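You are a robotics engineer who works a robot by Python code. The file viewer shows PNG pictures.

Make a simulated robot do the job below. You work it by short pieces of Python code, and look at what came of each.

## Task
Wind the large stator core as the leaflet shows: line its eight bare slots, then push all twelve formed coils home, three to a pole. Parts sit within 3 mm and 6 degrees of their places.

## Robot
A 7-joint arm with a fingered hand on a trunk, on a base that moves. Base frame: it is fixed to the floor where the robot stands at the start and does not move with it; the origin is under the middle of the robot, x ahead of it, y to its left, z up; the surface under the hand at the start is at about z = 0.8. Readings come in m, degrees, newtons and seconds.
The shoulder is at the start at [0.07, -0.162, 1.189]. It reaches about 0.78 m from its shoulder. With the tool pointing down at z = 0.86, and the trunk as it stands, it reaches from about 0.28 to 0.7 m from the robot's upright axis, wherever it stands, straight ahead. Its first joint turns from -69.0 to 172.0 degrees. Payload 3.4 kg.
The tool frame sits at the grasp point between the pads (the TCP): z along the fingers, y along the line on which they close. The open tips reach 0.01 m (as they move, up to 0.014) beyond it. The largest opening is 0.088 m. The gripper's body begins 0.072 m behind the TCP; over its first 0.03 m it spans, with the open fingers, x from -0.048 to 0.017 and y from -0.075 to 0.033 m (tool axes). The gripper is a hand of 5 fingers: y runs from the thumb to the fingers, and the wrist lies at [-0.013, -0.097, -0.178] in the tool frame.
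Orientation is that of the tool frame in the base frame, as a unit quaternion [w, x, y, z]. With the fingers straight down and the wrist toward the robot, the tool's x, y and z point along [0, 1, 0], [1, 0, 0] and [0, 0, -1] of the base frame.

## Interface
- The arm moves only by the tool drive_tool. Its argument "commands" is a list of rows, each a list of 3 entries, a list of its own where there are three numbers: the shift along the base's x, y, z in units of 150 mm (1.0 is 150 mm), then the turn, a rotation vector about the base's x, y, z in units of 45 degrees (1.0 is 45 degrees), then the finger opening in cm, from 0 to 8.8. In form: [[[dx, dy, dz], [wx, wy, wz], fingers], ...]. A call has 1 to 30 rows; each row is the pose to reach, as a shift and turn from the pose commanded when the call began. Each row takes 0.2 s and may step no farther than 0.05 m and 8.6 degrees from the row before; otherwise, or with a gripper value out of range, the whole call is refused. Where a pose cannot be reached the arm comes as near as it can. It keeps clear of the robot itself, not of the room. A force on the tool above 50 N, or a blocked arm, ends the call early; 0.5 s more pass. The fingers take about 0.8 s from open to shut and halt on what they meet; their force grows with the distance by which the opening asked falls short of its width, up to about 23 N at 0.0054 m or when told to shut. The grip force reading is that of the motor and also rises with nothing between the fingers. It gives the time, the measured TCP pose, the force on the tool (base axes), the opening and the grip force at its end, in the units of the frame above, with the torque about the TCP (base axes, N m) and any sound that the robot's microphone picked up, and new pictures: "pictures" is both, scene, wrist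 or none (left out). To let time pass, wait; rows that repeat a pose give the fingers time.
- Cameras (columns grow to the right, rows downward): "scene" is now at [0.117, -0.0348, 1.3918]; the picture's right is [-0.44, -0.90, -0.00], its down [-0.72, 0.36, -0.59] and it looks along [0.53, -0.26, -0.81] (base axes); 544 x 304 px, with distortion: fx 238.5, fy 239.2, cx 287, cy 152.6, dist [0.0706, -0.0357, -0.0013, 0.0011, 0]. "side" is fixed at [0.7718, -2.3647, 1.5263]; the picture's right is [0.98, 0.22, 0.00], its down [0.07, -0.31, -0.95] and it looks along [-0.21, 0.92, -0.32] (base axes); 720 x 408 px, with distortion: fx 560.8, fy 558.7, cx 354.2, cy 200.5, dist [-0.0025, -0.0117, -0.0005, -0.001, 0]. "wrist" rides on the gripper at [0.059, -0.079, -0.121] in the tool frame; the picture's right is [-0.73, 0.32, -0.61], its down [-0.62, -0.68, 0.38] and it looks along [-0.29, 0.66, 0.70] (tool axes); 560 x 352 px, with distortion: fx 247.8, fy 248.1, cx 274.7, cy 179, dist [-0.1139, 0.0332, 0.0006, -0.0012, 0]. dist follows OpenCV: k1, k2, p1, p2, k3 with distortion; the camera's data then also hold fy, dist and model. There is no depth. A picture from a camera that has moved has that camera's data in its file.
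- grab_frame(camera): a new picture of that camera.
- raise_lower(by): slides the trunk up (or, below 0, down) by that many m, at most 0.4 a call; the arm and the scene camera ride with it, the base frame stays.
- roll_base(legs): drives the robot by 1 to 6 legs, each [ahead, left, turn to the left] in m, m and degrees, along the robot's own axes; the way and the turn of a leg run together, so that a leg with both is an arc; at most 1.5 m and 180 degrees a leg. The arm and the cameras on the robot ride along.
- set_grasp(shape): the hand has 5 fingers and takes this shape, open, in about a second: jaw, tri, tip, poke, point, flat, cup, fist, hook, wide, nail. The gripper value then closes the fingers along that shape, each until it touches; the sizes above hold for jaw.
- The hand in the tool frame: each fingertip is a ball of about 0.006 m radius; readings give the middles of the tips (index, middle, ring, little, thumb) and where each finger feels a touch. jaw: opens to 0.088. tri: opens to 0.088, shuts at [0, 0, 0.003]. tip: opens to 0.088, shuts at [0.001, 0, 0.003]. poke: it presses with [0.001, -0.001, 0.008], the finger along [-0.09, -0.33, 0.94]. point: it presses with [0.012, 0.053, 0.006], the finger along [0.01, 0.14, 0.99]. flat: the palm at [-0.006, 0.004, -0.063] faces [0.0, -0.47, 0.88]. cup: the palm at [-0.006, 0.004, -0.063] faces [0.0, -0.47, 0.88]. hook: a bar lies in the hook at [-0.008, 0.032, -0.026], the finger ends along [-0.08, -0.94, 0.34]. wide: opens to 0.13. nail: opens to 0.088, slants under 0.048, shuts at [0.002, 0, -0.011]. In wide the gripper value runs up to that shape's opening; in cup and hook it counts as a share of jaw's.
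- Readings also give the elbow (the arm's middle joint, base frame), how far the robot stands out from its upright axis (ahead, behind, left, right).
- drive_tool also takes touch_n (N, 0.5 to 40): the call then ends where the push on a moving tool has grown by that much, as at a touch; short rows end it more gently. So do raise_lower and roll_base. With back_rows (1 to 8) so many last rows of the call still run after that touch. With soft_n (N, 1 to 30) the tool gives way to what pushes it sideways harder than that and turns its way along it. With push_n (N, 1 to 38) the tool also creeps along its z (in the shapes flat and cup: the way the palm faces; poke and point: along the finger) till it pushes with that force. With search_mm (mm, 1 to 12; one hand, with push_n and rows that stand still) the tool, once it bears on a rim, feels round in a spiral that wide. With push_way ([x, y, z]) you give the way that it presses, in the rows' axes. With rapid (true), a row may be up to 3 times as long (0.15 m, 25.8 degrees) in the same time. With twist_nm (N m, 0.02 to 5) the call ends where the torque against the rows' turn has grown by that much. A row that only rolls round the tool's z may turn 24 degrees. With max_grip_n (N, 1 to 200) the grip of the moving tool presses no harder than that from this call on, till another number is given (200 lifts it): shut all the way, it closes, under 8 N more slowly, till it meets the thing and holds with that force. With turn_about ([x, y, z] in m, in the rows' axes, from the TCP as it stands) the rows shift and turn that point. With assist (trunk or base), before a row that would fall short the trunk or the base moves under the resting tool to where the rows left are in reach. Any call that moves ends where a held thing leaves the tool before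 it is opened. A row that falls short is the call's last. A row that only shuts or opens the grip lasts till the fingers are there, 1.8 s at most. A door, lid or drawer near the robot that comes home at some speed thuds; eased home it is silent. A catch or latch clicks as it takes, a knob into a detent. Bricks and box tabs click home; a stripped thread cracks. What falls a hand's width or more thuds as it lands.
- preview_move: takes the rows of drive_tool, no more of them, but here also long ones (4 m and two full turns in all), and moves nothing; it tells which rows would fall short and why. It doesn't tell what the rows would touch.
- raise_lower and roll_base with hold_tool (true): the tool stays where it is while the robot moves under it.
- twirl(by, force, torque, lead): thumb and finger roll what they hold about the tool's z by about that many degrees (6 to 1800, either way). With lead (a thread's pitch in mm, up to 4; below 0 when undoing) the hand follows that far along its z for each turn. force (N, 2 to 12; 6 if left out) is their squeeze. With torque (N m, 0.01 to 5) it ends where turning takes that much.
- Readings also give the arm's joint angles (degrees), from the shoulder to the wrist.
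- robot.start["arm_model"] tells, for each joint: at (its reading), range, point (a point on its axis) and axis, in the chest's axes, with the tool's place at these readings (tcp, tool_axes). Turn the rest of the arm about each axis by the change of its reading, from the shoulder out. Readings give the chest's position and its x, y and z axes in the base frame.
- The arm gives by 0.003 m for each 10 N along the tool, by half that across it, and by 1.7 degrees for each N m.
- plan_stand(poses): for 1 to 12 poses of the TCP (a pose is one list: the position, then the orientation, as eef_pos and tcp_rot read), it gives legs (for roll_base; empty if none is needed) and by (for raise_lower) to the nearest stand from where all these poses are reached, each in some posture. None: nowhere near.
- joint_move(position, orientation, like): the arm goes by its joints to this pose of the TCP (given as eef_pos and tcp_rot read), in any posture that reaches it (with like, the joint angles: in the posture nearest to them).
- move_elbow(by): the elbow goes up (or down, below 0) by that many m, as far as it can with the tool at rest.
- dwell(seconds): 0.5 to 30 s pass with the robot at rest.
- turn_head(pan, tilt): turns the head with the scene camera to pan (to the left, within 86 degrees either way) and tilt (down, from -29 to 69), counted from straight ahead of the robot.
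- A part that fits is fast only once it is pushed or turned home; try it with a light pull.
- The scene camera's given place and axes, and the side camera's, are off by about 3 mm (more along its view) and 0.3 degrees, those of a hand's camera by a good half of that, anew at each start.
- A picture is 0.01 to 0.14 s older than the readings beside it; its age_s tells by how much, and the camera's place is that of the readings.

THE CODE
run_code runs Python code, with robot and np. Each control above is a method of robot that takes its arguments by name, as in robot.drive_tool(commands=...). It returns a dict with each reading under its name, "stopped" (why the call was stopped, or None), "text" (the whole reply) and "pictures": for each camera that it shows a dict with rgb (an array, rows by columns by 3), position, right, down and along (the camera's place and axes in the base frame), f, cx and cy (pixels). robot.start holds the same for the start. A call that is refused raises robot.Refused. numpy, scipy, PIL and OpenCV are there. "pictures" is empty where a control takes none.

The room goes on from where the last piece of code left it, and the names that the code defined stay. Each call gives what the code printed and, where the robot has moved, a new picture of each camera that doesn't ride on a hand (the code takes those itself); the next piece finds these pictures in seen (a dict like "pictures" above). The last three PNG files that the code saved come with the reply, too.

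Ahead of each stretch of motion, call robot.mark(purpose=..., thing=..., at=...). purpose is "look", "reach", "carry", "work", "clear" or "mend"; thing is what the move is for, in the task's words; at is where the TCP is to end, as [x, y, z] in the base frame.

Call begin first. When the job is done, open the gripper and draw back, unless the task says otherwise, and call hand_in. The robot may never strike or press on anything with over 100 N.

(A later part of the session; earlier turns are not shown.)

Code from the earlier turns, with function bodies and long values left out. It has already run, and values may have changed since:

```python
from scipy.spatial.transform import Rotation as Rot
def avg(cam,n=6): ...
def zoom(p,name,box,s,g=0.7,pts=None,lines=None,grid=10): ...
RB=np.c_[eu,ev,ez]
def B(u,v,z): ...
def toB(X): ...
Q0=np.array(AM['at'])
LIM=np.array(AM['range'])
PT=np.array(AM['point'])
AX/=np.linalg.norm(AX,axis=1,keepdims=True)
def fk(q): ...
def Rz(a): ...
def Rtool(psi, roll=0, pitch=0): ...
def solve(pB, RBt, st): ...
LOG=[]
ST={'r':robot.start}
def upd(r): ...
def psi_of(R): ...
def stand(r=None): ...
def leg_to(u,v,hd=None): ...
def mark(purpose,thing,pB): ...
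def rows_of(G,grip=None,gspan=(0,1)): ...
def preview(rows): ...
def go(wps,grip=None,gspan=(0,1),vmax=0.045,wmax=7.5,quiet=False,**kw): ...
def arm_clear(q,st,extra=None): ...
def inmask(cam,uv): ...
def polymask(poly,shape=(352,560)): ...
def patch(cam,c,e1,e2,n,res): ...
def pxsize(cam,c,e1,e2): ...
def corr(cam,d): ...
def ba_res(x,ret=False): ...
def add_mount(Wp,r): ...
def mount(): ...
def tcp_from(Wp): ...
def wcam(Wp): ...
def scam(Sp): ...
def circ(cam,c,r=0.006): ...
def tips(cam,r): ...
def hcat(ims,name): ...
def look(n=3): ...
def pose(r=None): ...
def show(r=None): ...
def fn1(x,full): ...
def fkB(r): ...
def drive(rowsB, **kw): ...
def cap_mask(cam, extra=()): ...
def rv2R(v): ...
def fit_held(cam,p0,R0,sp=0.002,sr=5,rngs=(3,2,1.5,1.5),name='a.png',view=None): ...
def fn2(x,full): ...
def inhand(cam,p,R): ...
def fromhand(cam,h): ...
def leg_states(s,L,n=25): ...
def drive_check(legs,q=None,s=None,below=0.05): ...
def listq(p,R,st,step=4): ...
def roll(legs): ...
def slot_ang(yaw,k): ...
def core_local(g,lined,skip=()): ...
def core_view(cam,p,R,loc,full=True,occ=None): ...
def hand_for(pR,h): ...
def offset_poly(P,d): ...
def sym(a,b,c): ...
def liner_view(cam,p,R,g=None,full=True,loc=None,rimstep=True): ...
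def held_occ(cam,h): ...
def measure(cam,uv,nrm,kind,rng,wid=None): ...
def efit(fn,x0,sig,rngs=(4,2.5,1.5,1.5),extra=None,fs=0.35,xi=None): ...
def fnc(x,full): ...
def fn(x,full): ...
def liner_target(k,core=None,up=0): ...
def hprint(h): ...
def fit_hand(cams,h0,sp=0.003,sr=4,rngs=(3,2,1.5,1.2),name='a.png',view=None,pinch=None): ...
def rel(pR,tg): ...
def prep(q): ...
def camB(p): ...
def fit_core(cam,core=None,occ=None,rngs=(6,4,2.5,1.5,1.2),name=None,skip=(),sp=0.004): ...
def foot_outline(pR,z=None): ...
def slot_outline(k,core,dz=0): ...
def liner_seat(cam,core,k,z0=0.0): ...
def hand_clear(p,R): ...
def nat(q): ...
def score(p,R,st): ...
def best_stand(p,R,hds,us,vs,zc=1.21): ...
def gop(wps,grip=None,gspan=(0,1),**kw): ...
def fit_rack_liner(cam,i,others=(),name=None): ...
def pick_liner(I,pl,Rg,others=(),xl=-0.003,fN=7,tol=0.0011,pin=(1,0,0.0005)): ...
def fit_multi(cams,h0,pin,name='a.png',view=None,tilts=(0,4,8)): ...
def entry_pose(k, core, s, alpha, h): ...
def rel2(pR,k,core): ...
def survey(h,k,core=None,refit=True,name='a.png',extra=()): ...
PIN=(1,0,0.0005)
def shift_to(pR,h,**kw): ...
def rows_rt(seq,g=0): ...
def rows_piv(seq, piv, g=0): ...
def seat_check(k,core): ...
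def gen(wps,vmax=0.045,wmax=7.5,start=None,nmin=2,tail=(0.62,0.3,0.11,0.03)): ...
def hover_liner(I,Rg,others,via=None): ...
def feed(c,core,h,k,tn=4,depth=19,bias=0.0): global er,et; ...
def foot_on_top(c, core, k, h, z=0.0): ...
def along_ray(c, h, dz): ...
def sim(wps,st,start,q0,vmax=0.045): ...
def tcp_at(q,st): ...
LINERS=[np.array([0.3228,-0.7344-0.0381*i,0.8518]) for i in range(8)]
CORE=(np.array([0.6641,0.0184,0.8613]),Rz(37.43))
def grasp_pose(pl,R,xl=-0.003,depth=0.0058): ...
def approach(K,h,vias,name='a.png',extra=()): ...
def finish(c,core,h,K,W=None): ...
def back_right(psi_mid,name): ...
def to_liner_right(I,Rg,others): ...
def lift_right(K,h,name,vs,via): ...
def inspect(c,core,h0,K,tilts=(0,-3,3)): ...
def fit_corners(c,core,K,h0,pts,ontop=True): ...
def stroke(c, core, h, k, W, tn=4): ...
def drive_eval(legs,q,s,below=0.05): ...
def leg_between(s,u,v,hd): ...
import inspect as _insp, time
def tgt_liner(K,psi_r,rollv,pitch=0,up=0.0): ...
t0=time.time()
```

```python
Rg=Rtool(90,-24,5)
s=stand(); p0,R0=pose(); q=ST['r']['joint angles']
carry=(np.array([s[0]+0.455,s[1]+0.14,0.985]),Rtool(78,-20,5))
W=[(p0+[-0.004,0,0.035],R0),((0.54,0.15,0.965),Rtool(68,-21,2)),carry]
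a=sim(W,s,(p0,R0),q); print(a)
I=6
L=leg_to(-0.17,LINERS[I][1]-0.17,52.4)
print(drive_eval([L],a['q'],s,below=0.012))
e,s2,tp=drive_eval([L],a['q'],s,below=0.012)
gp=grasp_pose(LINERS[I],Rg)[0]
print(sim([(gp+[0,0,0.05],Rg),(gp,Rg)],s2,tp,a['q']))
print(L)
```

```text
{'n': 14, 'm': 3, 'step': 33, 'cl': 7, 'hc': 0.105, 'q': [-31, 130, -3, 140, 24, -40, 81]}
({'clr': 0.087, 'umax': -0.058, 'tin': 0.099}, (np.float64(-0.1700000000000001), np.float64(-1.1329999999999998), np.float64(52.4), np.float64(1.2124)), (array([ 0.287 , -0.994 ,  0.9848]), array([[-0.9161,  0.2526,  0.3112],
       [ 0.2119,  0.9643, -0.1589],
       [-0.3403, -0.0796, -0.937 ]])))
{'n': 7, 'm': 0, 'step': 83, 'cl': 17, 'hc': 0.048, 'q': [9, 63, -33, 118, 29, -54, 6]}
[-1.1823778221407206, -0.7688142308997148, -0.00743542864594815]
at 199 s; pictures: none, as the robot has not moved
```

```python
last=None
for r in LOG:
    p,R=pose(r); s=stand(r)
    if last is not None and np.linalg.norm(p-last)<0.03: continue
    last=p
    dn=R.T@np.array([0,0,-1.])
    print('%6.1f'%r['time_s'],p.round(3),'psi %4.0f'%psi_of(R),'roll %3.0f pit %3.0f'%(-np.degrees(np.arcsin(dn[0])),np.degrees(np.arcsin(dn[1]))),'rel',(p[:2]-s[:2]).round(2),'st',np.round(s,2),np.round(r['joint angles']).astype(int).tolist())
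```

```text
3.5 [ 0.324 -0.091  1.149] psi   52 roll  -0 pit   0 rel [0.45 0.31] st [-0.12 -0.41 51.64  1.19] [113, 49, -92, 108, 77, -81, 60]
   7.2 [ 0.323 -0.665  1.149] psi   52 roll   0 pit   0 rel [0.44 0.32] st [-0.12 -0.98 52.09  1.19] [113, 49, -92, 108, 77, -81, 60]
  11.0 [ 0.319 -0.741  0.88 ] psi   90 roll   0 pit   0 rel [0.44 0.24] st [-0.12 -0.98 52.1   1.18] [87, 66, -112, 113, 65, -32, 21]
  12.4 [ 0.32 -0.73  0.85] psi   90 roll   0 pit   0 rel [0.44 0.25] st [-0.12 -0.98 52.1   1.18] [82, 63, -112, 109, 61, -29, 23]
  16.0 [ 0.303 -0.735  0.988] psi   80 roll  -0 pit  -0 rel [0.42 0.25] st [-0.12 -0.98 52.1   1.19] [97, 69, -103, 125, 67, -51, 37]
  22.1 [0.399 0.409 0.987] psi   81 roll  -0 pit  -0 rel [0.42 0.25] st [-0.02  0.16 52.66  1.19] [97, 69, -103, 125, 67, -51, 37]
  26.9 [ 0.628 -0.038  0.919] psi  -33 roll  -6 pit  -2 rel [ 0.65 -0.2 ] st [-0.02  0.16 52.65  1.21] [86, 106, -111, 96, 45, -68, 93]
  35.8 [ 0.631 -0.035  0.879] psi  -31 roll  -8 pit  -5 rel [ 0.65 -0.19] st [-0.02  0.16 52.66  1.21] [82, 101, -118, 94, 40, -62, 101]
  43.5 [0.438 0.326 0.981] psi   80 roll  -8 pit   0 rel [0.46 0.17] st [-0.02  0.16 52.66  1.21] [77, 85, -88, 131, 59, -51, 27]
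  49.5 [ 0.312 -0.78   0.98 ] psi   81 roll  -8 pit  -0 rel [0.46 0.17] st [-0.15 -0.95 53.28  1.21] [77, 85, -88, 131, 59, -51, 26]
  50.9 [ 0.316 -0.771  0.87 ] psi   90 roll  -8 pit  -0 rel [0.46 0.18] st [-0.15 -0.95 53.28  1.21] [63, 78, -94, 118, 48, -31, 20]
  55.5 [ 0.31  -0.793  0.988] psi   72 roll -14 pit  -0 rel [0.46 0.16] st [-0.15 -0.95 53.28  1.21] [72, 85, -83, 139, 46, -63, 41]
  61.1 [0.42  0.34  0.987] psi   72 roll -14 pit  -0 rel [0.46 0.16] st [-0.04  0.18 52.83  1.21] [72, 85, -83, 139, 46, -63, 41]
  64.8 [ 0.678 -0.037  0.916] psi   14 roll -19 pit  -5 rel [ 0.71 -0.22] st [-0.04  0.18 52.83  1.21] [65, 105, -102, 81, 46, -26, 50]
  69.2 [ 0.677 -0.041  0.886] psi   14 roll -15 pit  -4 rel [ 0.71 -0.22] st [-0.04  0.18 52.83  1.21] [63, 102, -107, 75, 49, -17, 54]
  75.1 [0.429 0.35  0.984] psi   80 roll   5 pit   0 rel [0.46 0.17] st [-0.04  0.18 52.83  1.21] [61, 86, -71, 122, 82, -46, 12]
  81.2 [ 0.306 -0.835  0.983] psi   80 roll   5 pit  -0 rel [0.46 0.17] st [-0.16 -1.01 52.97  1.21] [61, 86, -71, 122, 81, -46, 12]
  82.9 [ 0.318 -0.81   0.87 ] psi   90 roll  10 pit   0 rel [0.48 0.2 ] st [-0.16 -1.01 52.97  1.21] [50, 73, -74, 100, 97, -36, -19]
  87.9 [ 0.302 -0.867  0.988] psi   50 roll  -0 pit  -0 rel [0.46 0.14] st [-0.16 -1.01 52.97  1.21] [56, 89, -67, 138, 48, -63, 63]
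  94.9 [0.414 0.462 0.987] psi   52 roll   0 pit  -0 rel [0.46 0.15] st [-0.04  0.31 54.56  1.21] [56, 89, -67, 138, 48, -63, 63]
  99.6 [0.603 0.002 0.914] psi  -79 roll   1 pit  -3 rel [ 0.65 -0.31] st [-0.04  0.31 54.56  1.21] [42, 104, -89, 76, 70, -64, 123]
 109.4 [0.606 0.003 0.881] psi  -78 roll  13 pit  -4 rel [ 0.65 -0.31] st [-0.04  0.31 54.55  1.21] [39, 104, -96, 82, 57, -50, 148]
 113.6 [ 0.41  -0.04   0.984] psi  -80 roll  -3 pit   0 rel [ 0.46 -0.35] st [-0.04  0.31 54.56  1.21] [38, 139, -100, 119, 66, -54, 133]
 118.2 [ 0.299 -0.833  0.985] psi  -81 roll  -3 pit   0 rel [ 0.44 -0.36] st [-0.15 -0.48 53.02  1.21] [38, 139, -100, 119, 66, -54, 133]
 120.0 [ 0.317 -0.849  0.871] psi  -90 roll -12 pit  -0 rel [ 0.46 -0.37] st [-0.15 -0.48 53.02  1.21] [39, 113, -110, 96, 77, -53, 133]
 124.8 [ 0.294 -0.804  0.988] psi  -65 roll  -5 pit  -0 rel [ 0.44 -0.33] st [-0.15 -0.48 53.02  1.21] [37, 141, -100, 127, 54, -52, 130]
 128.5 [ 0.403 -0.11   0.988] psi  -65 roll  -5 pit  -0 rel [ 0.44 -0.33] st [-0.04  0.22 53.18  1.21] [37, 141, -100, 127, 54, -52, 130]
 132.0 [0.644 0.079 0.913] psi   15 roll  -0 pit  -4 rel [ 0.68 -0.14] st [-0.04  0.22 53.18  1.21] [21, 107, -74, 88, 38, -7, 86]
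 136.0 [0.646 0.079 0.881] psi   16 roll -10 pit  -3 rel [ 0.68 -0.14] st [-0.04  0.22 53.18  1.21] [24, 101, -74, 89, 28, -22, 87]
 140.9 [ 0.405 -0.115  0.986] psi  -70 roll  -5 pit   0 rel [ 0.44 -0.33] st [-0.04  0.22 53.18  1.21] [34, 139, -98, 125, 59, -52, 132]
 145.1 [ 0.273 -0.864  0.986] psi  -71 roll  -5 pit   0 rel [ 0.44 -0.34] st [-0.16 -0.52 51.76  1.21] [34, 139, -98, 125, 59, -52, 132]
 147.1 [ 0.322 -0.888  0.868] psi  -90 roll -10 pit  -0 rel [ 0.49 -0.36] st [-0.16 -0.52 51.75  1.21] [33, 110, -102, 94, 78, -53, 135]
 152.1 [ 0.275 -0.853  0.989] psi  -65 roll  -5 pit   0 rel [ 0.44 -0.33] st [-0.16 -0.53 51.75  1.21] [34, 140, -97, 128, 55, -50, 132]
 156.6 [ 0.392 -0.03   0.988] psi  -64 roll  -5 pit   0 rel [ 0.45 -0.32] st [-0.05  0.29 52.95  1.21] [34, 140, -97, 128, 55, -50, 132]
 159.7 [0.694 0.073 0.914] psi  -30 roll   1 pit  -2 rel [ 0.75 -0.22] st [-0.05  0.29 52.96  1.21] [26, 95, -65, 64, 67, -38, 79]
 163.9 [0.695 0.074 0.882] psi  -29 roll  -9 pit  -2 rel [ 0.75 -0.22] st [-0.05  0.29 52.95  1.21] [28, 86, -62, 57, 59, -47, 74]
 168.6 [ 0.391 -0.039  0.985] psi  -70 roll  -8 pit   0 rel [ 0.44 -0.33] st [-0.05  0.29 52.95  1.21] [32, 137, -96, 124, 63, -53, 130]
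 173.3 [ 0.283 -0.894  0.986] psi  -71 roll  -8 pit  -0 rel [ 0.44 -0.33] st [-0.16 -0.56 52.2   1.21] [32, 137, -96, 124, 62, -54, 131]
 175.3 [ 0.32  -0.924  0.869] psi  -90 roll -20 pit  -0 rel [ 0.48 -0.36] st [-0.16 -0.56 52.19  1.21] [28, 106, -99, 86, 89, -59, 121]
 180.1 [ 0.278 -0.889  0.988] psi  -65 roll  -5 pit   1 rel [ 0.44 -0.33] st [-0.16 -0.56 52.19  1.21] [33, 140, -98, 128, 54, -49, 133]
 184.7 [ 0.38  -0.055  0.99 ] psi  -65 roll  -5 pit   0 rel [ 0.44 -0.33] st [-0.06  0.27 52.41  1.21] [33, 140, -98, 128, 53, -49, 133]
 188.9 [0.611 0.052 0.912] psi   58 roll -10 pit  -4 rel [ 0.67 -0.22] st [-0.06  0.27 52.41  1.21] [43, 104, -101, 65, 16, 36, 64]
 197.8 [0.608 0.051 0.881] psi   64 roll -23 pit  -3 rel [ 0.67 -0.22] st [-0.06  0.27 52.4   1.21] [56, 104, -114, 71, 31, 26, 35]
at 199 s; pictures: none, as the robot has not moved
```

```python
s=stand(); p0,R0=pose(); q=ST['r']['joint angles']
for rel,Rc in (((0.49,0.17),Rtool(80,-14,5)),((0.50,0.12),Rtool(80,-14,5)),((0.51,0.10),Rtool(85,-18,5))):
    carry=(np.array([s[0]+rel[0],s[1]+rel[1],0.985]),Rc)
    W=[(p0+[-0.004,0,0.035],R0),((0.55,0.14,0.965),Rtool(68,-19,2)),carry]
    a=sim(W,s,(p0,R0),q); print(a)
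    L=leg_to(-0.19,LINERS[I][1]-rel[1],52.4)
    e,s2,tp=drive_eval([L],a['q'],s,below=0.012); print(e,tp[0])
    print(sim([(gp+[0,0,0.05],Rg),(gp,Rg)],s2,tp,a['q']))
```

```text
{'n': 14, 'm': 10, 'step': 26, 'cl': 7, 'hc': 0.105, 'q': [-34, 136, -3, 126, 27, -20, 82]}
{'clr': 0.068, 'umax': -0.058, 'tin': 0.097} [ 0.3016 -0.9612  0.986 ]
{'n': 7, 'm': 0, 'step': 105, 'cl': 17, 'hc': 0.048, 'q': [16, 67, -41, 114, 32, -49, 7]}
{'n': 13, 'm': 15, 'step': 57, 'cl': 7, 'hc': 0.105, 'q': [13, 92, -25, 129, 62, -52, 16]}
{'clr': 0.061, 'umax': -0.058, 'tin': 0.096} [ 0.3063 -0.9654  0.9827]
{'n': 7, 'm': 15, 'step': 15, 'cl': 17, 'hc': 0.048, 'q': [25, 80, -61, 118, 25, -37, 23]}
{'n': 13, 'm': 15, 'step': 65, 'cl': 7, 'hc': 0.104, 'q': [20, 99, -37, 129, 61, -42, 12]}
{'clr': 0.05, 'umax': -0.058, 'tin': 0.096} [ 0.3193 -0.9629  0.9858]
{'n': 7, 'm': 14, 'step': 16, 'cl': 17, 'hc': 0.048, 'q': [-12, 78, -22, 119, 29, -38, 12]}
at 199 s; pictures: none, as the robot has not moved
```

```python
def jac(q):
    p,R,pts,axs=fk(q); return p,R,np.vstack([np.cross(axs,p-pts).T,axs.T])
def dls(G,st=None,q0=None,verbose=False):
    # smooth joint path by least change, kept off the limits
    Pp,rv,p0,R0=G; st=st or stand(); q=np.array(ST['r']['joint angles'] if q0 is None else q0,float); Rc=Rz(st[2]); o=np.array([st[0],st[1],st[3]]); out=[]
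    pp,vv=p0,np.zeros(3)
    for p,v in zip(Pp,rv):
        qs=q.copy()
        for t in np.linspace(0,1,7)[1:]:
            pt=Rc.T@(pp+(p-pp)*t-o); Rt=Rc.T@Rot.from_rotvec(vv+(v-vv)*t).as_matrix()@R0
            for it in range(4):
                pc,Rr,J=jac(q); e=np.r_[pt-pc,Rot.from_matrix(Rt@Rr.T).as_rotvec()*0.25]; J=J*np.array([1,1,1,.25,.25,.25])[:,None]
                Ji=J.T@np.linalg.inv(J@J.T+1e-5*np.eye(6))
                gl=np.maximum(0,25-(q-LIM[:,0]))-np.maximum(0,25-(LIM[:,1]-q))
                dq=np.degrees(Ji@e)+((np.eye(7)-Ji@J)@gl*0.06 if it<2 else 0); q=np.clip(q+np.clip(dq,-8,8),LIM[:,0],LIM[:,1])
        pc,Rr,J=jac(q); err=np.linalg.norm(pt-pc)+0.25*np.linalg.norm(Rot.from_matrix(Rt@Rr.T).as_rotvec())
        m=np.minimum(q-LIM[:,0],LIM[:,1]-q); m[3]=min(m[3],q[3]-20); _,_,ac,hc=arm_clear(q,st)
        out.append((m.min(),np.abs(q-qs).max(),ac,hand_clear(p,Rc@Rt),err)); pp,vv=p,v
        if verbose: print(p.round(3),q.round().astype(int),'m %d step %d ac %.3f err %.4f'%(out[-1][0],out[-1][1],ac,err))
    o=np.array(out); return dict(n=len(o),m=int(o[:,0].min()),step=int(o[:,1].max()),ac=round(o[:,2].min(),3),hc=round(o[:,3].min(),3),err=round(o[:,4].max(),4),q=q.round().astype(int).tolist())
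def sim2(wps,st,start,q0,vmax=0.045,verbose=False): return dls(gen(wps,vmax,start=start),st,q0,verbose)
carry=(np.array([s[0]+0.50,s[1]+0.13,0.985]),Rtool(80,-12,5))
W=[(p0+[-0.004,0,0.035],R0),((0.55,0.14,0.965),Rtool(68,-17,2)),carry]
print(sim2(W,s,(p0,R0),q,verbose=True))
preview(rows_of(gen(W),2.4,(0.1,0.6)))
```

```text
[0.608 0.051 0.903] [  51  107 -108   73   26   25   40] m 38 step 6 ac 0.073 err 0.0000
[0.595 0.063 0.936] [ 42 112 -97  82  21  23  46] m 34 step 10 ac 0.091 err 0.0000
[0.572 0.1   0.955] [ 32 117 -87  92  17  18  53] m 30 step 10 ac 0.133 err 0.0000
[0.55  0.14  0.965] [ 23 120 -78 101  16  13  58] m 27 step 9 ac 0.127 err 0.0000
[0.529 0.182 0.971] [ 17 122 -70 110  17   8  61] m 25 step 8 ac 0.127 err 0.0000
[0.509 0.224 0.976] [ 10 123 -61 116  18   3  64] m 23 step 9 ac 0.127 err 0.0000
[0.49  0.267 0.98 ] [  2 125 -50 121  20  -2  66] m 22 step 10 ac 0.127 err 0.0000
[0.473 0.311 0.983] [ -7 126 -39 125  23  -7  68] m 19 step 11 ac 0.127 err 0.0000
[0.457 0.355 0.984] [-16 128 -26 127  27 -11  70] m 17 step 12 ac 0.128 err 0.0000
[0.448 0.383 0.985] [-22 129 -18 127  29 -13  71] m 17 step 7 ac 0.126 err 0.0000
[0.444 0.397 0.985] [-24 130 -15 127  30 -14  71] m 17 step 3 ac 0.126 err 0.0000
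[0.443 0.402 0.985] [-25 130 -13 127  31 -15  70] m 17 step 1 ac 0.126 err 0.0000
[0.442 0.403 0.985] [-26 130 -13 127  32 -15  70] m 17 step 0 ac 0.126 err 0.0000
{'n': 13, 'm': 17, 'step': 12, 'ac': np.float64(0.073), 'hc': np.float64(0.105), 'err': np.float64(0.0), 'q': [-26, 130, -13, 127, 32, -15, 70]}
preview: every row is in reach
at 199 s; pictures: scene, side
```

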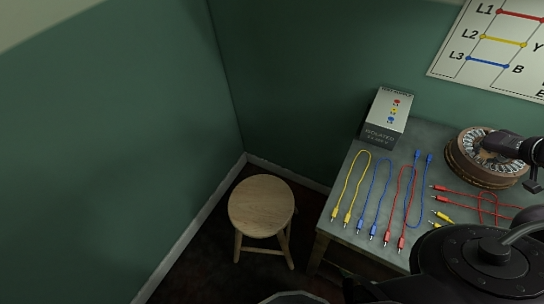

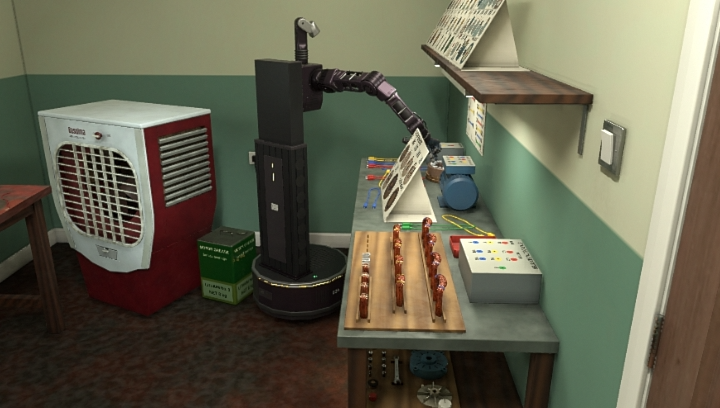

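```python
mark('clear','slot liner 6',carry[0])
r=go(W,2.4,(0.15,0.6))
I=6; Rg=Rtool(90,-24,5); gp=grasp_pose(LINERS[I],Rg)[0]
L=leg_to(-0.19,LINERS[I][1]-0.13,52.4)
e,s2,tp=drive_eval([L],ST['r']['joint angles'],stand(),below=0.012); print(e,tp[0])
print(sim2([(gp+[0,0,0.05],Rg),(gp,Rg)],s2,tp,ST['r']['joint angles'])); print(ST['r']['stands out'],toB(ST['r']['elbow']))
```

```text
t 202.8 stop None | p [0.4413 0.3998 0.9851] psi 78.7 z [ 0.186 -0.128 -0.974] | F [-0.  -0.2  0. ] | w 0.0249 gf 0.1 | q [-25, 130, -13, 128, 32, -16, 70] | st [-0.057  0.273 52.413  1.214]
{'clr': 0.063, 'umax': -0.057, 'tin': 0.098} [ 0.3068 -0.9657  0.9878]
{'n': 8, 'm': 0, 'step': 14, 'ac': np.float64(0.136), 'hc': np.float64(0.048), 'err': np.float64(0.0184), 'q': [-66, 120, 9, 117, -11, -33, 85]}
[0.447, 0.261, 0.261, 0.479] [0.3664 0.1701 1.3793]
at 203 s; pictures: scene, side
```

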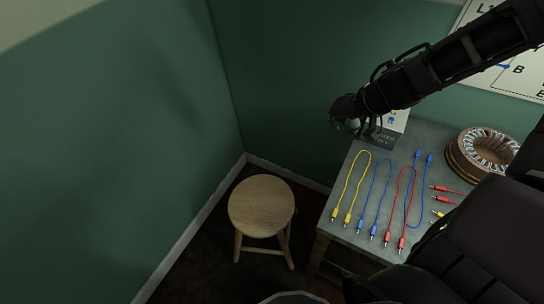

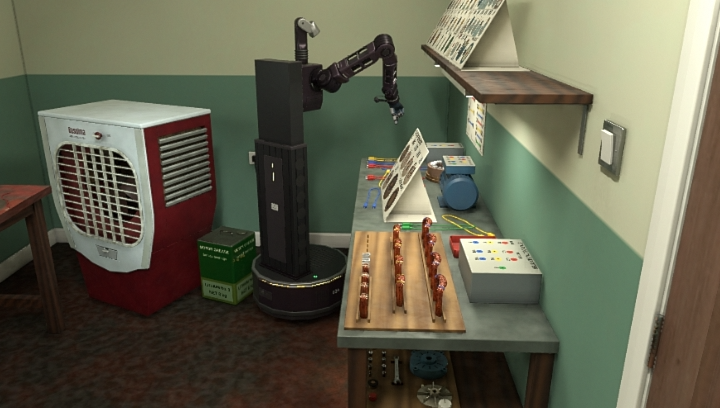

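```python
def elbow_move(q,dz,st=None):
    q=np.array(q,float); p0,R0,pts,_=fk(q); z0=pts[3][2]
    for it in range(400):
        p,R,J=jac(q); n=np.linalg.svd(J)[2][-1]
        z=fk(q)[2][3][2]; gz=(fk(q+n*0.5)[2][3][2]-z)/0.5; d=z0+dz-z
        if abs(d)<0.002: break
        q2=q+n*np.sign(gz*d)*1.0
        p,R,J=jac(q2); q2=q2+np.degrees(np.linalg.pinv(J)@np.r_[p0-p,Rot.from_matrix(R0@R.T).as_rotvec()])
        if np.any(q2<LIM[:,0]) or np.any(q2>LIM[:,1]): break
        q=q2
    return q
def liner_trip(q,s,I,K,Rg,psi_r,rollv,pitch,rack,corest,rel=(0.5,0.13),vias=None,verbose=False):
    gp=grasp_pose(LINERS[I],Rg)[0]
    L=leg_between(s,*rack); e,s2,tp=drive_eval([L],q,s,below=0.012); print(' drive',e)
    a=sim2([(gp+[0,0,0.05],Rg),(gp,Rg)],s2,tp,q); print(' pick',a)
    carry=(np.array([s2[0]+rel[0],s2[1]+rel[1],0.99]),Rtool(psi_r-8,rollv+8,pitch))
    a=sim2([(gp+[0,0,0.04],Rg),carry],s2,(gp,Rg),a['q']); print(' lift',a)
    L=leg_between(s2,*corest); e,s3,tp=drive_eval([L],a['q'],s2); print(' drive',e,tp[0].round(3))
    h,hp,hq=tgt_liner(K,psi_r,rollv,pitch)
    a=sim2((vias or [])+[(hp[0]+[-0.008,0,0.025],hp[1]),hp,hq],s3,tp,a['q'],verbose=verbose); print(' core',a)
    return a,s3,hq
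q=ST['r']['joint angles']; s=stand()
for dz in (0,-0.04,-0.08,-0.14):
    q1=elbow_move(q,dz); print(dz,q1.round())
    liner_trip(q1,s,6,19,Rg,90,-24,5,(-0.19,LINERS[6][1]-0.13,52.4),(-0.03,0.14,52.4),vias=[((0.60,0.10,0.975),Rtool(66,-22,3))])
```

```text
0 [-25. 130. -13. 128.  32. -16.  70.]
 drive {'clr': 0.063, 'umax': -0.057, 'tin': 0.098}
 pick {'n': 8, 'm': 0, 'step': 14, 'ac': np.float64(0.136), 'hc': np.float64(0.048), 'err': np.float64(0.0184), 'q': [-66, 120, 9, 117, -11, -33, 85]}
 lift {'n': 7, 'm': 5, 'step': 12, 'ac': np.float64(0.15), 'hc': np.float64(0.067), 'err': np.float64(0.0), 'q': [-26, 134, -14, 129, 15, -17, 85]}
 drive {'clr': 0.036, 'umax': -0.03, 'tin': 0.139} [0.468 0.272 0.992]
 core {'n': 14, 'm': 10, 'step': 20, 'ac': np.float64(0.053), 'hc': np.float64(0.017), 'err': np.float64(0.0), 'q': [-56, 96, 2, 57, -5, 18, 81]}
-0.04 [-21. 119.  -9. 127.  54. -25.  42.]
 drive {'clr': 0.063, 'umax': -0.057, 'tin': 0.098}
 pick {'n': 8, 'm': 0, 'step': 17, 'ac': np.float64(0.137), 'hc': np.float64(0.048), 'err': np.float64(0.0248), 'q': [-66, 120, 10, 117, -11, -33, 85]}
 lift {'n': 7, 'm': 5, 'step': 12, 'ac': np.float64(0.15), 'hc': np.float64(0.067), 'err': np.float64(0.0), 'q': [-26, 134, -14, 129, 15, -17, 85]}
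 drive {'clr': 0.036, 'umax': -0.03, 'tin': 0.139} [0.468 0.272 0.992]
 core {'n': 14, 'm': 10, 'step': 20, 'ac': np.float64(0.053), 'hc': np.float64(0.017), 'err': np.float64(0.0), 'q': [-56, 96, 2, 57, -5, 18, 81]}
-0.08 [-18. 109.  -4. 127.  61. -34.  30.]
 drive {'clr': 0.063, 'umax': -0.057, 'tin': 0.098}
 pick {'n': 8, 'm': 0, 'step': 16, 'ac': np.float64(0.137), 'hc': np.float64(0.048), 'err': np.float64(0.0251), 'q': [-66, 120, 10, 117, -11, -33, 85]}
 lift {'n': 7, 'm': 5, 'step': 12, 'ac': np.float64(0.15), 'hc': np.float64(0.067), 'err': np.float64(0.0), 'q': [-26, 134, -14, 129, 15, -17, 85]}
 drive {'clr': 0.036, 'umax': -0.03, 'tin': 0.139} [0.468 0.272 0.992]
 core {'n': 14, 'm': 10, 'step': 20, 'ac': np.float64(0.053), 'hc': np.float64(0.017), 'err': np.float64(0.0), 'q': [-56, 96, 2, 57, -5, 18, 81]}
-0.14 [-19.  96.   5. 127.  64. -48.  19.]
 drive {'clr': 0.063, 'umax': -0.057, 'tin': 0.098}
 pick {'n': 8, 'm': 0, 'step': 16, 'ac': np.float64(0.137), 'hc': np.float64(0.048), 'err': np.float64(0.0252), 'q': [-66, 120, 10, 117, -11, -33, 85]}
 lift {'n': 7, 'm': 5, 'step': 12, 'ac': np.float64(0.15), 'hc': np.float64(0.067), 'err': np.float64(0.0), 'q': [-26, 134, -14, 129, 15, -17, 85]}
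 drive {'clr': 0.036, 'umax': -0.03, 'tin': 0.139} [0.468 0.272 0.992]
 core {'n': 14, 'm': 10, 'step': 20, 'ac': np.float64(0.053), 'hc': np.float64(0.017), 'err': np.float64(0.0), 'q': [-56, 96, 2, 57, -5, 18, 81]}
at 203 s; pictures: none, as the robot has not moved
```

```python
def near_q(p,R,st,like):
    qs,m,cl,el=solve(p,R,st); i=np.argmin(np.sum((qs-np.array(like))**2,1)); return qs[i]
def jpath(q0,q1,st,n=12):
    out=[]
    for t in np.linspace(0,1,n):
        p,R,ac,hc=arm_clear(np.array(q0)+(np.array(q1)-np.array(q0))*t,st); out.append(np.r_[p,ac,hc,np.degrees(np.arccos(-R[2,2]))])
    return np.array(out)
s2=(-0.19,LINERS[6][1]-0.13,52.4,1.213); gp=grasp_pose(LINERS[6],Rg)[0]
for like in ([10,75,-40,120,35,-45,15],[35,80,-65,120,30,-40,20],[60,90,-85,120,20,-30,40],[80,100,-100,120,10,-20,60]):
    qh=near_q(gp+[0,0,0.06],Rg,s2,like); P=jpath(q,qh,s2); print('hover',qh.round(),'path u',P[:,0].min().round(3),P[:,0].max().round(3),'v',P[:,1].min().round(3),P[:,1].max().round(3),'zmin',P[:,2].min().round(3),'tilt',P[:,5].max().round())
    a=sim2([(gp,Rg)],s2,(gp+[0,0,0.06],Rg),qh); print(' pick',a)
    carry=(np.array([s2[0]+0.48,s2[1]+0.13,0.99]),Rtool(80,-14,5))
    a=sim2([(gp+[0,0,0.04],Rg),carry],s2,(gp,Rg),a['q']); print(' lift',a); qc=a['q']
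    for v in (0.10,0.16,0.22):
        L=leg_between(s2,-0.03,v,52.4); e,s3,tp=drive_eval([L],qc,s2)
        h,hp,hq=tgt_liner(19,90,-24,5)
        a=sim2([((0.60,0.10,0.975),Rtool(66,-22,3)),(hp[0]+[-0.008,0,0.025],hp[1]),hp,hq],s3,tp,qc); print('  core',v,e['clr'],a)
```

```text
hover [ 10.  82. -34. 125.  39. -46.  12.] path u 0.307 0.348 v -1.001 -0.963 zmin 0.909 tilt 24.0
 pick {'n': 5, 'm': 21, 'step': 3, 'ac': np.float64(0.131), 'hc': np.float64(0.048), 'err': np.float64(0.0), 'q': [6, 74, -37, 117, 30, -42, 11]}
 lift {'n': 7, 'm': 11, 'step': 10, 'ac': np.float64(0.152), 'hc': np.float64(0.068), 'err': np.float64(0.0), 'q': [18, 88, -27, 132, 59, -59, 20]}
  core 0.1 0.036 {'n': 14, 'm': 13, 'step': 24, 'ac': np.float64(0.028), 'hc': np.float64(0.017), 'err': np.float64(0.0), 'q': [3, 86, -35, 62, 112, -22, -52]}
  core 0.16 0.046 {'n': 15, 'm': 5, 'step': 25, 'ac': np.float64(0.065), 'hc': np.float64(0.017), 'err': np.float64(0.0), 'q': [-61, 103, -13, 54, 40, 24, 52]}
  core 0.22 0.046 {'n': 16, 'm': 12, 'step': 30, 'ac': np.float64(0.065), 'hc': np.float64(0.017), 'err': np.float64(0.0), 'q': [-17, 85, -24, 39, -20, 34, 79]}
hover [ 45.  85. -73. 125.  36. -43.  18.] path u 0.307 0.36 v -1.037 -0.963 zmin 0.909 tilt 24.0
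 pick {'n': 5, 'm': 21, 'step': 4, 'ac': np.float64(0.131), 'hc': np.float64(0.048), 'err': np.float64(0.0), 'q': [39, 80, -76, 117, 24, -38, 26]}
 lift {'n': 7, 'm': 11, 'step': 11, 'ac': np.float64(0.152), 'hc': np.float64(0.068), 'err': np.float64(0.0), 'q': [55, 89, -65, 132, 59, -57, 21]}
  core 0.1 0.037 {'n': 14, 'm': 13, 'step': 26, 'ac': np.float64(0.032), 'hc': np.float64(0.017), 'err': np.float64(0.0), 'q': [43, 88, -79, 62, 119, -19, -56]}
  core 0.16 0.047 {'n': 15, 'm': 8, 'step': 29, 'ac': np.float64(0.05), 'hc': np.float64(0.017), 'err': np.float64(0.0), 'q': [65, 89, -109, 53, 156, -22, -89]}
  core 0.22 0.047 {'n': 16, 'm': 0, 'step': 41, 'ac': np.float64(0.062), 'hc': np.float64(0.017), 'err': np.float64(0.1204), 'q': [-4, 86, -42, 39, 164, -33, -105]}
hover [  74.   85. -103.  125.   34.  -41.   22.] path u 0.307 0.365 v -1.061 -0.963 zmin 0.909 tilt 24.0
 pick {'n': 5, 'm': 21, 'step': 6, 'ac': np.float64(0.131), 'hc': np.float64(0.048), 'err': np.float64(0.0), 'q': [66, 79, -106, 117, 19, -36, 34]}
 lift {'n': 7, 'm': 11, 'step': 13, 'ac': np.float64(0.152), 'hc': np.float64(0.068), 'err': np.float64(0.0), 'q': [85, 89, -95, 132, 59, -57, 21]}
  core 0.1 0.036 {'n': 14, 'm': 13, 'step': 28, 'ac': np.float64(0.033), 'hc': np.float64(0.017), 'err': np.float64(0.0), 'q': [73, 88, -111, 62, 123, -18, -58]}
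  core 0.16 0.047 {'n': 15, 'm': 7, 'step': 28, 'ac': np.float64(0.049), 'hc': np.float64(0.017), 'err': np.float64(0.0), 'q': [82, 89, -126, 53, 156, -22, -90]}
  core 0.22 0.047 {'n': 16, 'm': 0, 'step': 47, 'ac': np.float64(0.06), 'hc': np.float64(0.017), 'err': np.float64(0.1234), 'q': [-3, 86, -43, 39, 164, -33, -105]}
hover [  74.   85. -103.  125.   34.  -41.   22.] path u 0.307 0.365 v -1.061 -0.963 zmin 0.909 tilt 24.0
 pick {'n': 5, 'm': 21, 'step': 6, 'ac': np.float64(0.131), 'hc': np.float64(0.048), 'err': np.float64(0.0), 'q': [66, 79, -106, 117, 19, -36, 34]}
 lift {'n': 7, 'm': 11, 'step': 13, 'ac': np.float64(0.152), 'hc': np.float64(0.068), 'err': np.float64(0.0), 'q': [85, 89, -95, 132, 59, -57, 21]}
  core 0.1 0.036 {'n': 14, 'm': 13, 'step': 28, 'ac': np.float64(0.033), 'hc': np.float64(0.017), 'err': np.float64(0.0), 'q': [73, 88, -111, 62, 123, -18, -58]}
  core 0.16 0.047 {'n': 15, 'm': 7, 'step': 28, 'ac': np.float64(0.049), 'hc': np.float64(0.017), 'err': np.float64(0.0), 'q': [82, 89, -126, 53, 156, -22, -90]}
  core 0.22 0.047 {'n': 16, 'm': 0, 'step': 47, 'ac': np.float64(0.06), 'hc': np.float64(0.017), 'err': np.float64(0.1234), 'q': [-3, 86, -43, 39, 164, -33, -105]}
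at 203 s; pictures: none, as the robot has not moved
```

```python
I=6; gp=grasp_pose(LINERS[I],Rg)[0]
mark('reach','slot liner 7',gp)
L=leg_to(-0.19,LINERS[I][1]-0.13,52.4)
r=roll([L])
S5=avg('scene',6); CS5=scam(S5); C20=look(6)
zoom(CS5,'a.png',(250,100,544,304),4,g=0.8,grid=20)
zoom(C20,'b.png',(0,0,560,352),2.2,g=0.8,grid=50)
s=stand(); q=ST['r']['joint angles']
qh=near_q(gp+[0,0,0.055],Rg,s,[45,85,-73,125,36,-43,18]); print(qh.round()); print(jpath(q,qh,s).round(3))
```

```text
t 209.5 stop None | p [ 0.3328 -0.9763  0.9862] psi 78.7 z [ 0.187 -0.128 -0.974] | F [ 0.8 -0.  -0.4] | w 0.0249 gf 0.0 | q [-25, 130, -13, 128, 32, -16, 70] | st [-0.166 -1.101 52.348  1.212]
[ 42.  83. -70. 128.  31. -47.  23.]
[[ 0.33  -0.975  0.986  0.236  0.172 13.232]
 [ 0.349 -0.995  0.989  0.235  0.175 15.471]
 [ 0.362 -1.013  0.988  0.236  0.174 17.325]
 [ 0.37  -1.027  0.983  0.24   0.169 18.696]
 [ 0.373 -1.037  0.974  0.246  0.161 19.62 ]
 [ 0.372 -1.041  0.963  0.244  0.149 20.198]
 [ 0.368 -1.04   0.95   0.232  0.137 20.564]
 [ 0.362 -1.033  0.938  0.219  0.124 20.868]
 [ 0.353 -1.021  0.926  0.208  0.112 21.265]
 [ 0.342 -1.004  0.916  0.198  0.102 21.908]
 [ 0.331 -0.985  0.909  0.191  0.094 22.938]
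 [ 0.318 -0.963  0.904  0.186  0.089 24.485]]
at 209 s; pictures: scene, side, a.png, b.png
```

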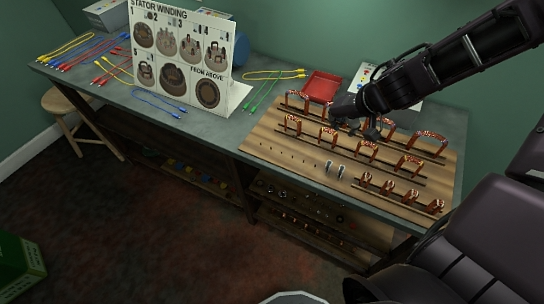

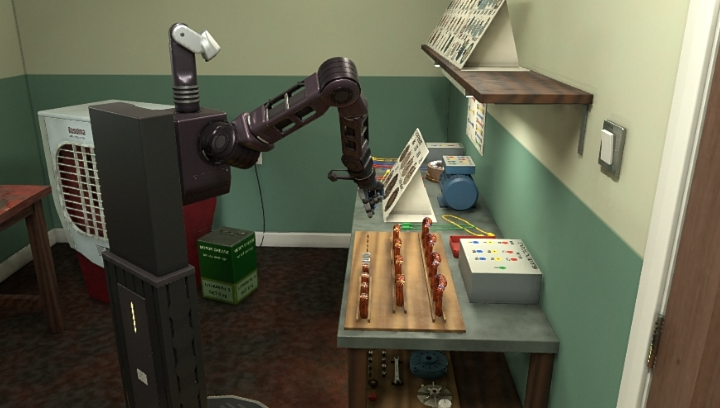

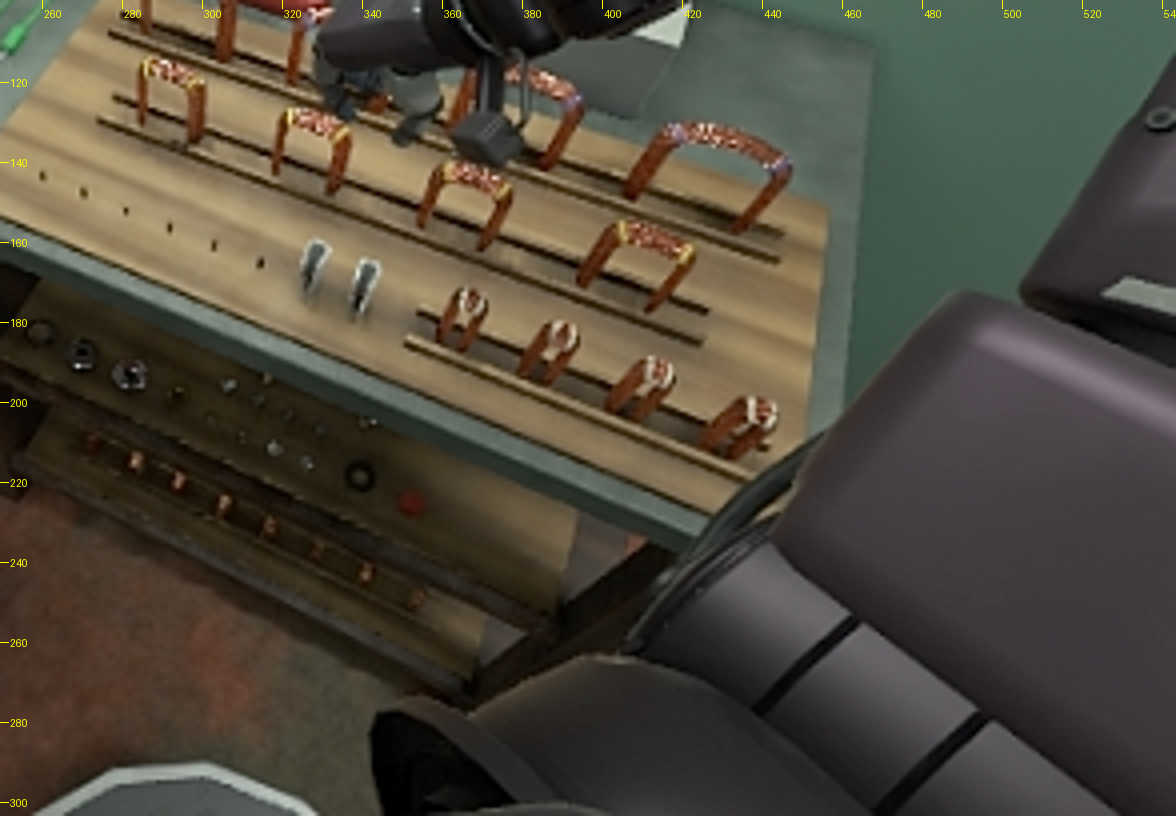

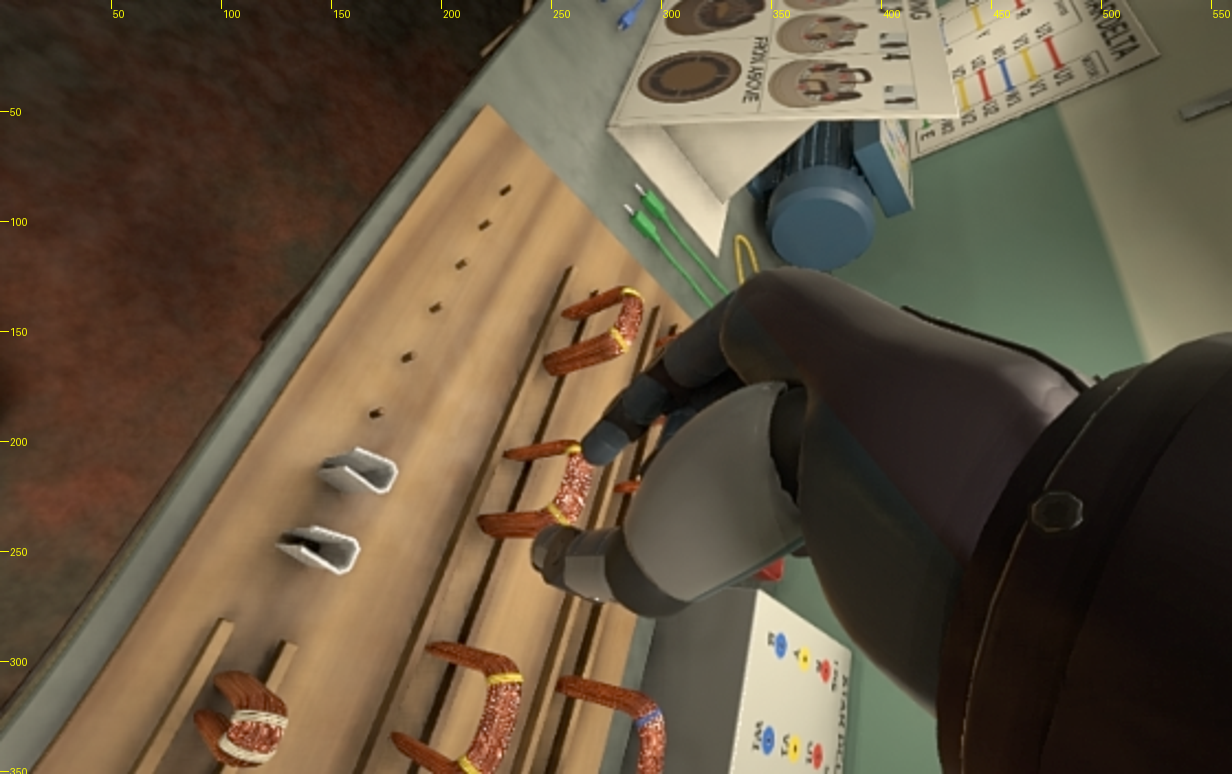

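```python
def jmove(p,R,like):
    x,y,z,w=Rot.from_matrix(RB@R).as_quat()
    r=upd(robot.joint_move(position=[float(a) for a in B(*p)],orientation=[float(w),float(x),float(y),float(z)],like=[float(a) for a in like])); show(); return r
pl0=fit_rack_liner(C20,6,(7,))
gp=grasp_pose(pl0,Rg)[0]
r=jmove(gp+[0,0,0.045],Rg,qh)
C21=look(5); C21['mask']=cap_mask(C21); pl=fit_rack_liner(C21,I,(7,),'a.png'); print('to go mm',((grasp_pose(pl,Rg)[0]-pose()[0])*1000).round(1))
zoom(C21,'b.png',(0,0,560,352),2.2,g=0.8,grid=50)
```

```text
liner 6 n 208 rms 0.20 d mm [ 0.61 -1.21 -0.59] yaw -0.1
t 211.8 stop None | p [ 0.3191 -0.964   0.8937] psi 88.2 z [ 0.407 -0.084 -0.91 ] | F [ 0.5 -0.8  0.4] | w 0.0249 gf 0.2 | q [41, 83, -71, 128, 29, -47, 24] | st [-0.166 -1.1   52.348  1.21 ]
liner 6 n 204 rms 0.18 d mm [-0.39  0.73  0.04] yaw -0.7
to go mm [ -1.1   2.  -44.4]
at 212 s; pictures: scene, side, a.png, b.png
```

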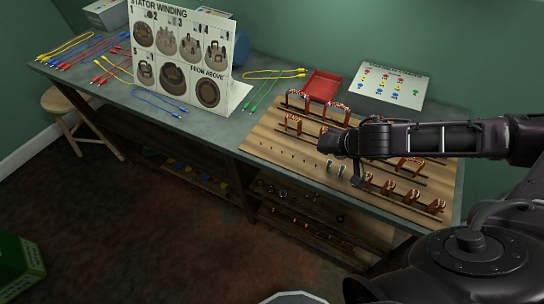

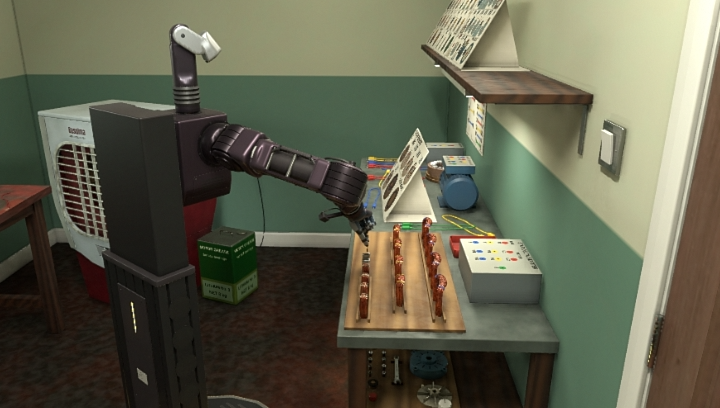

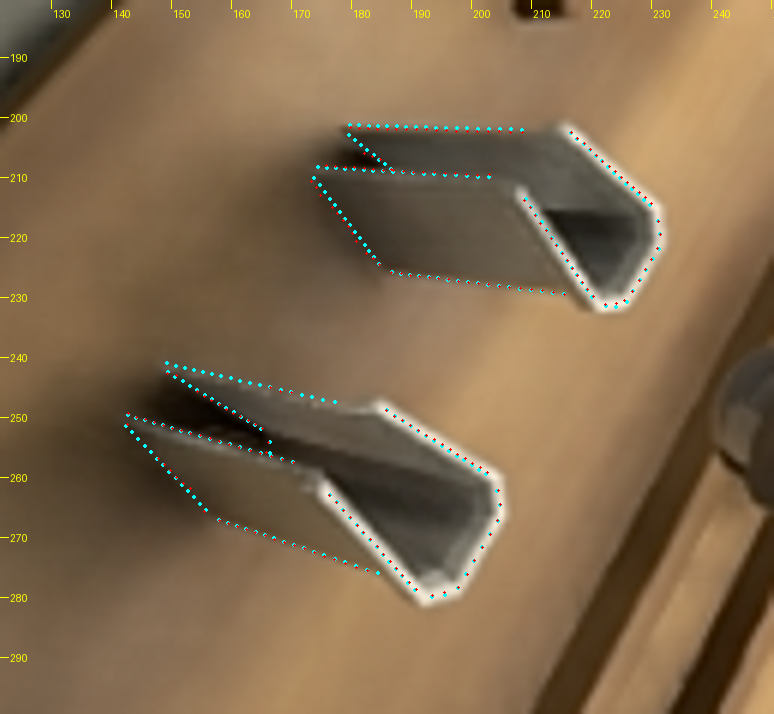

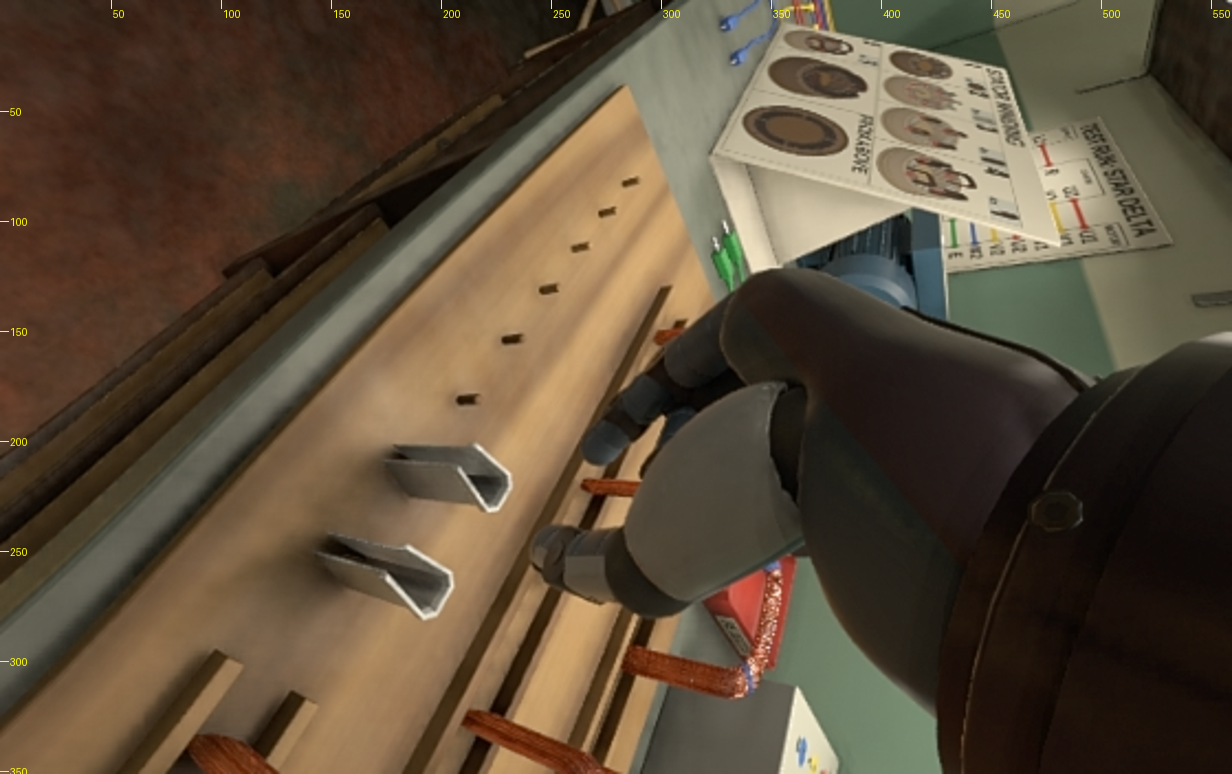

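```python
c2,h0=pick_liner(I,pl,Rg,(7,))
h=fit_multi([c2],h0,PIN,'a.png',tilts=(0,))
print(ST['r']['fingertips'])
zoom(c2,'b.png',(160,130,380,330),5,g=0.8,grid=20)
```

```text
t 213.2 stop None | p [ 0.3172 -0.9636  0.8497] psi 88.0 z [ 0.407 -0.084 -0.91 ] | F [ 0.4 -0.5  0.2] | w 0.0249 gf 0.0 | q [36, 78, -73, 123, 20, -44, 29] | st [-0.166 -1.1   52.348  1.211]
liner 6 n 180 rms 0.22 d mm [-0.22 -0.24  0.37] yaw -0.7
left over mm [ 0.9  0.7 -0.1]
t 214.5 stop None | p [ 0.3172 -0.9632  0.8501] psi 88.1 z [ 0.407 -0.083 -0.91 ] | F [-0.   0.5  0.2] | w 0.0094 gf 5.6 | q [36, 78, -73, 123, 20, -44, 29] | st [-0.166 -1.1   52.348  1.211]
    {'mean force': [0.08, -0.05, -0.12], 'touch': [[0.0001, 0.0047, 0.0025], None, None, None, [-0.0011, -0.0086, 0.0002]]}
n 57 rms 0.17 top in tool [-6.76 -2.11 -1.64] bottom [ 8.63  2.6  38.26] axis [-0.358 -0.11  -0.927] out [-0.933 -0.005  0.36 ]
[[0.0011, 0.0077, 0.0023], [-0.0064, -0.003, -0.043], [-0.0213, -0.0067, -0.0507], [-0.0304, -0.0065, -0.0542], [-0.0004, -0.012, 0.0022]]
at 215 s; pictures: scene, side, a.png, b.png
```

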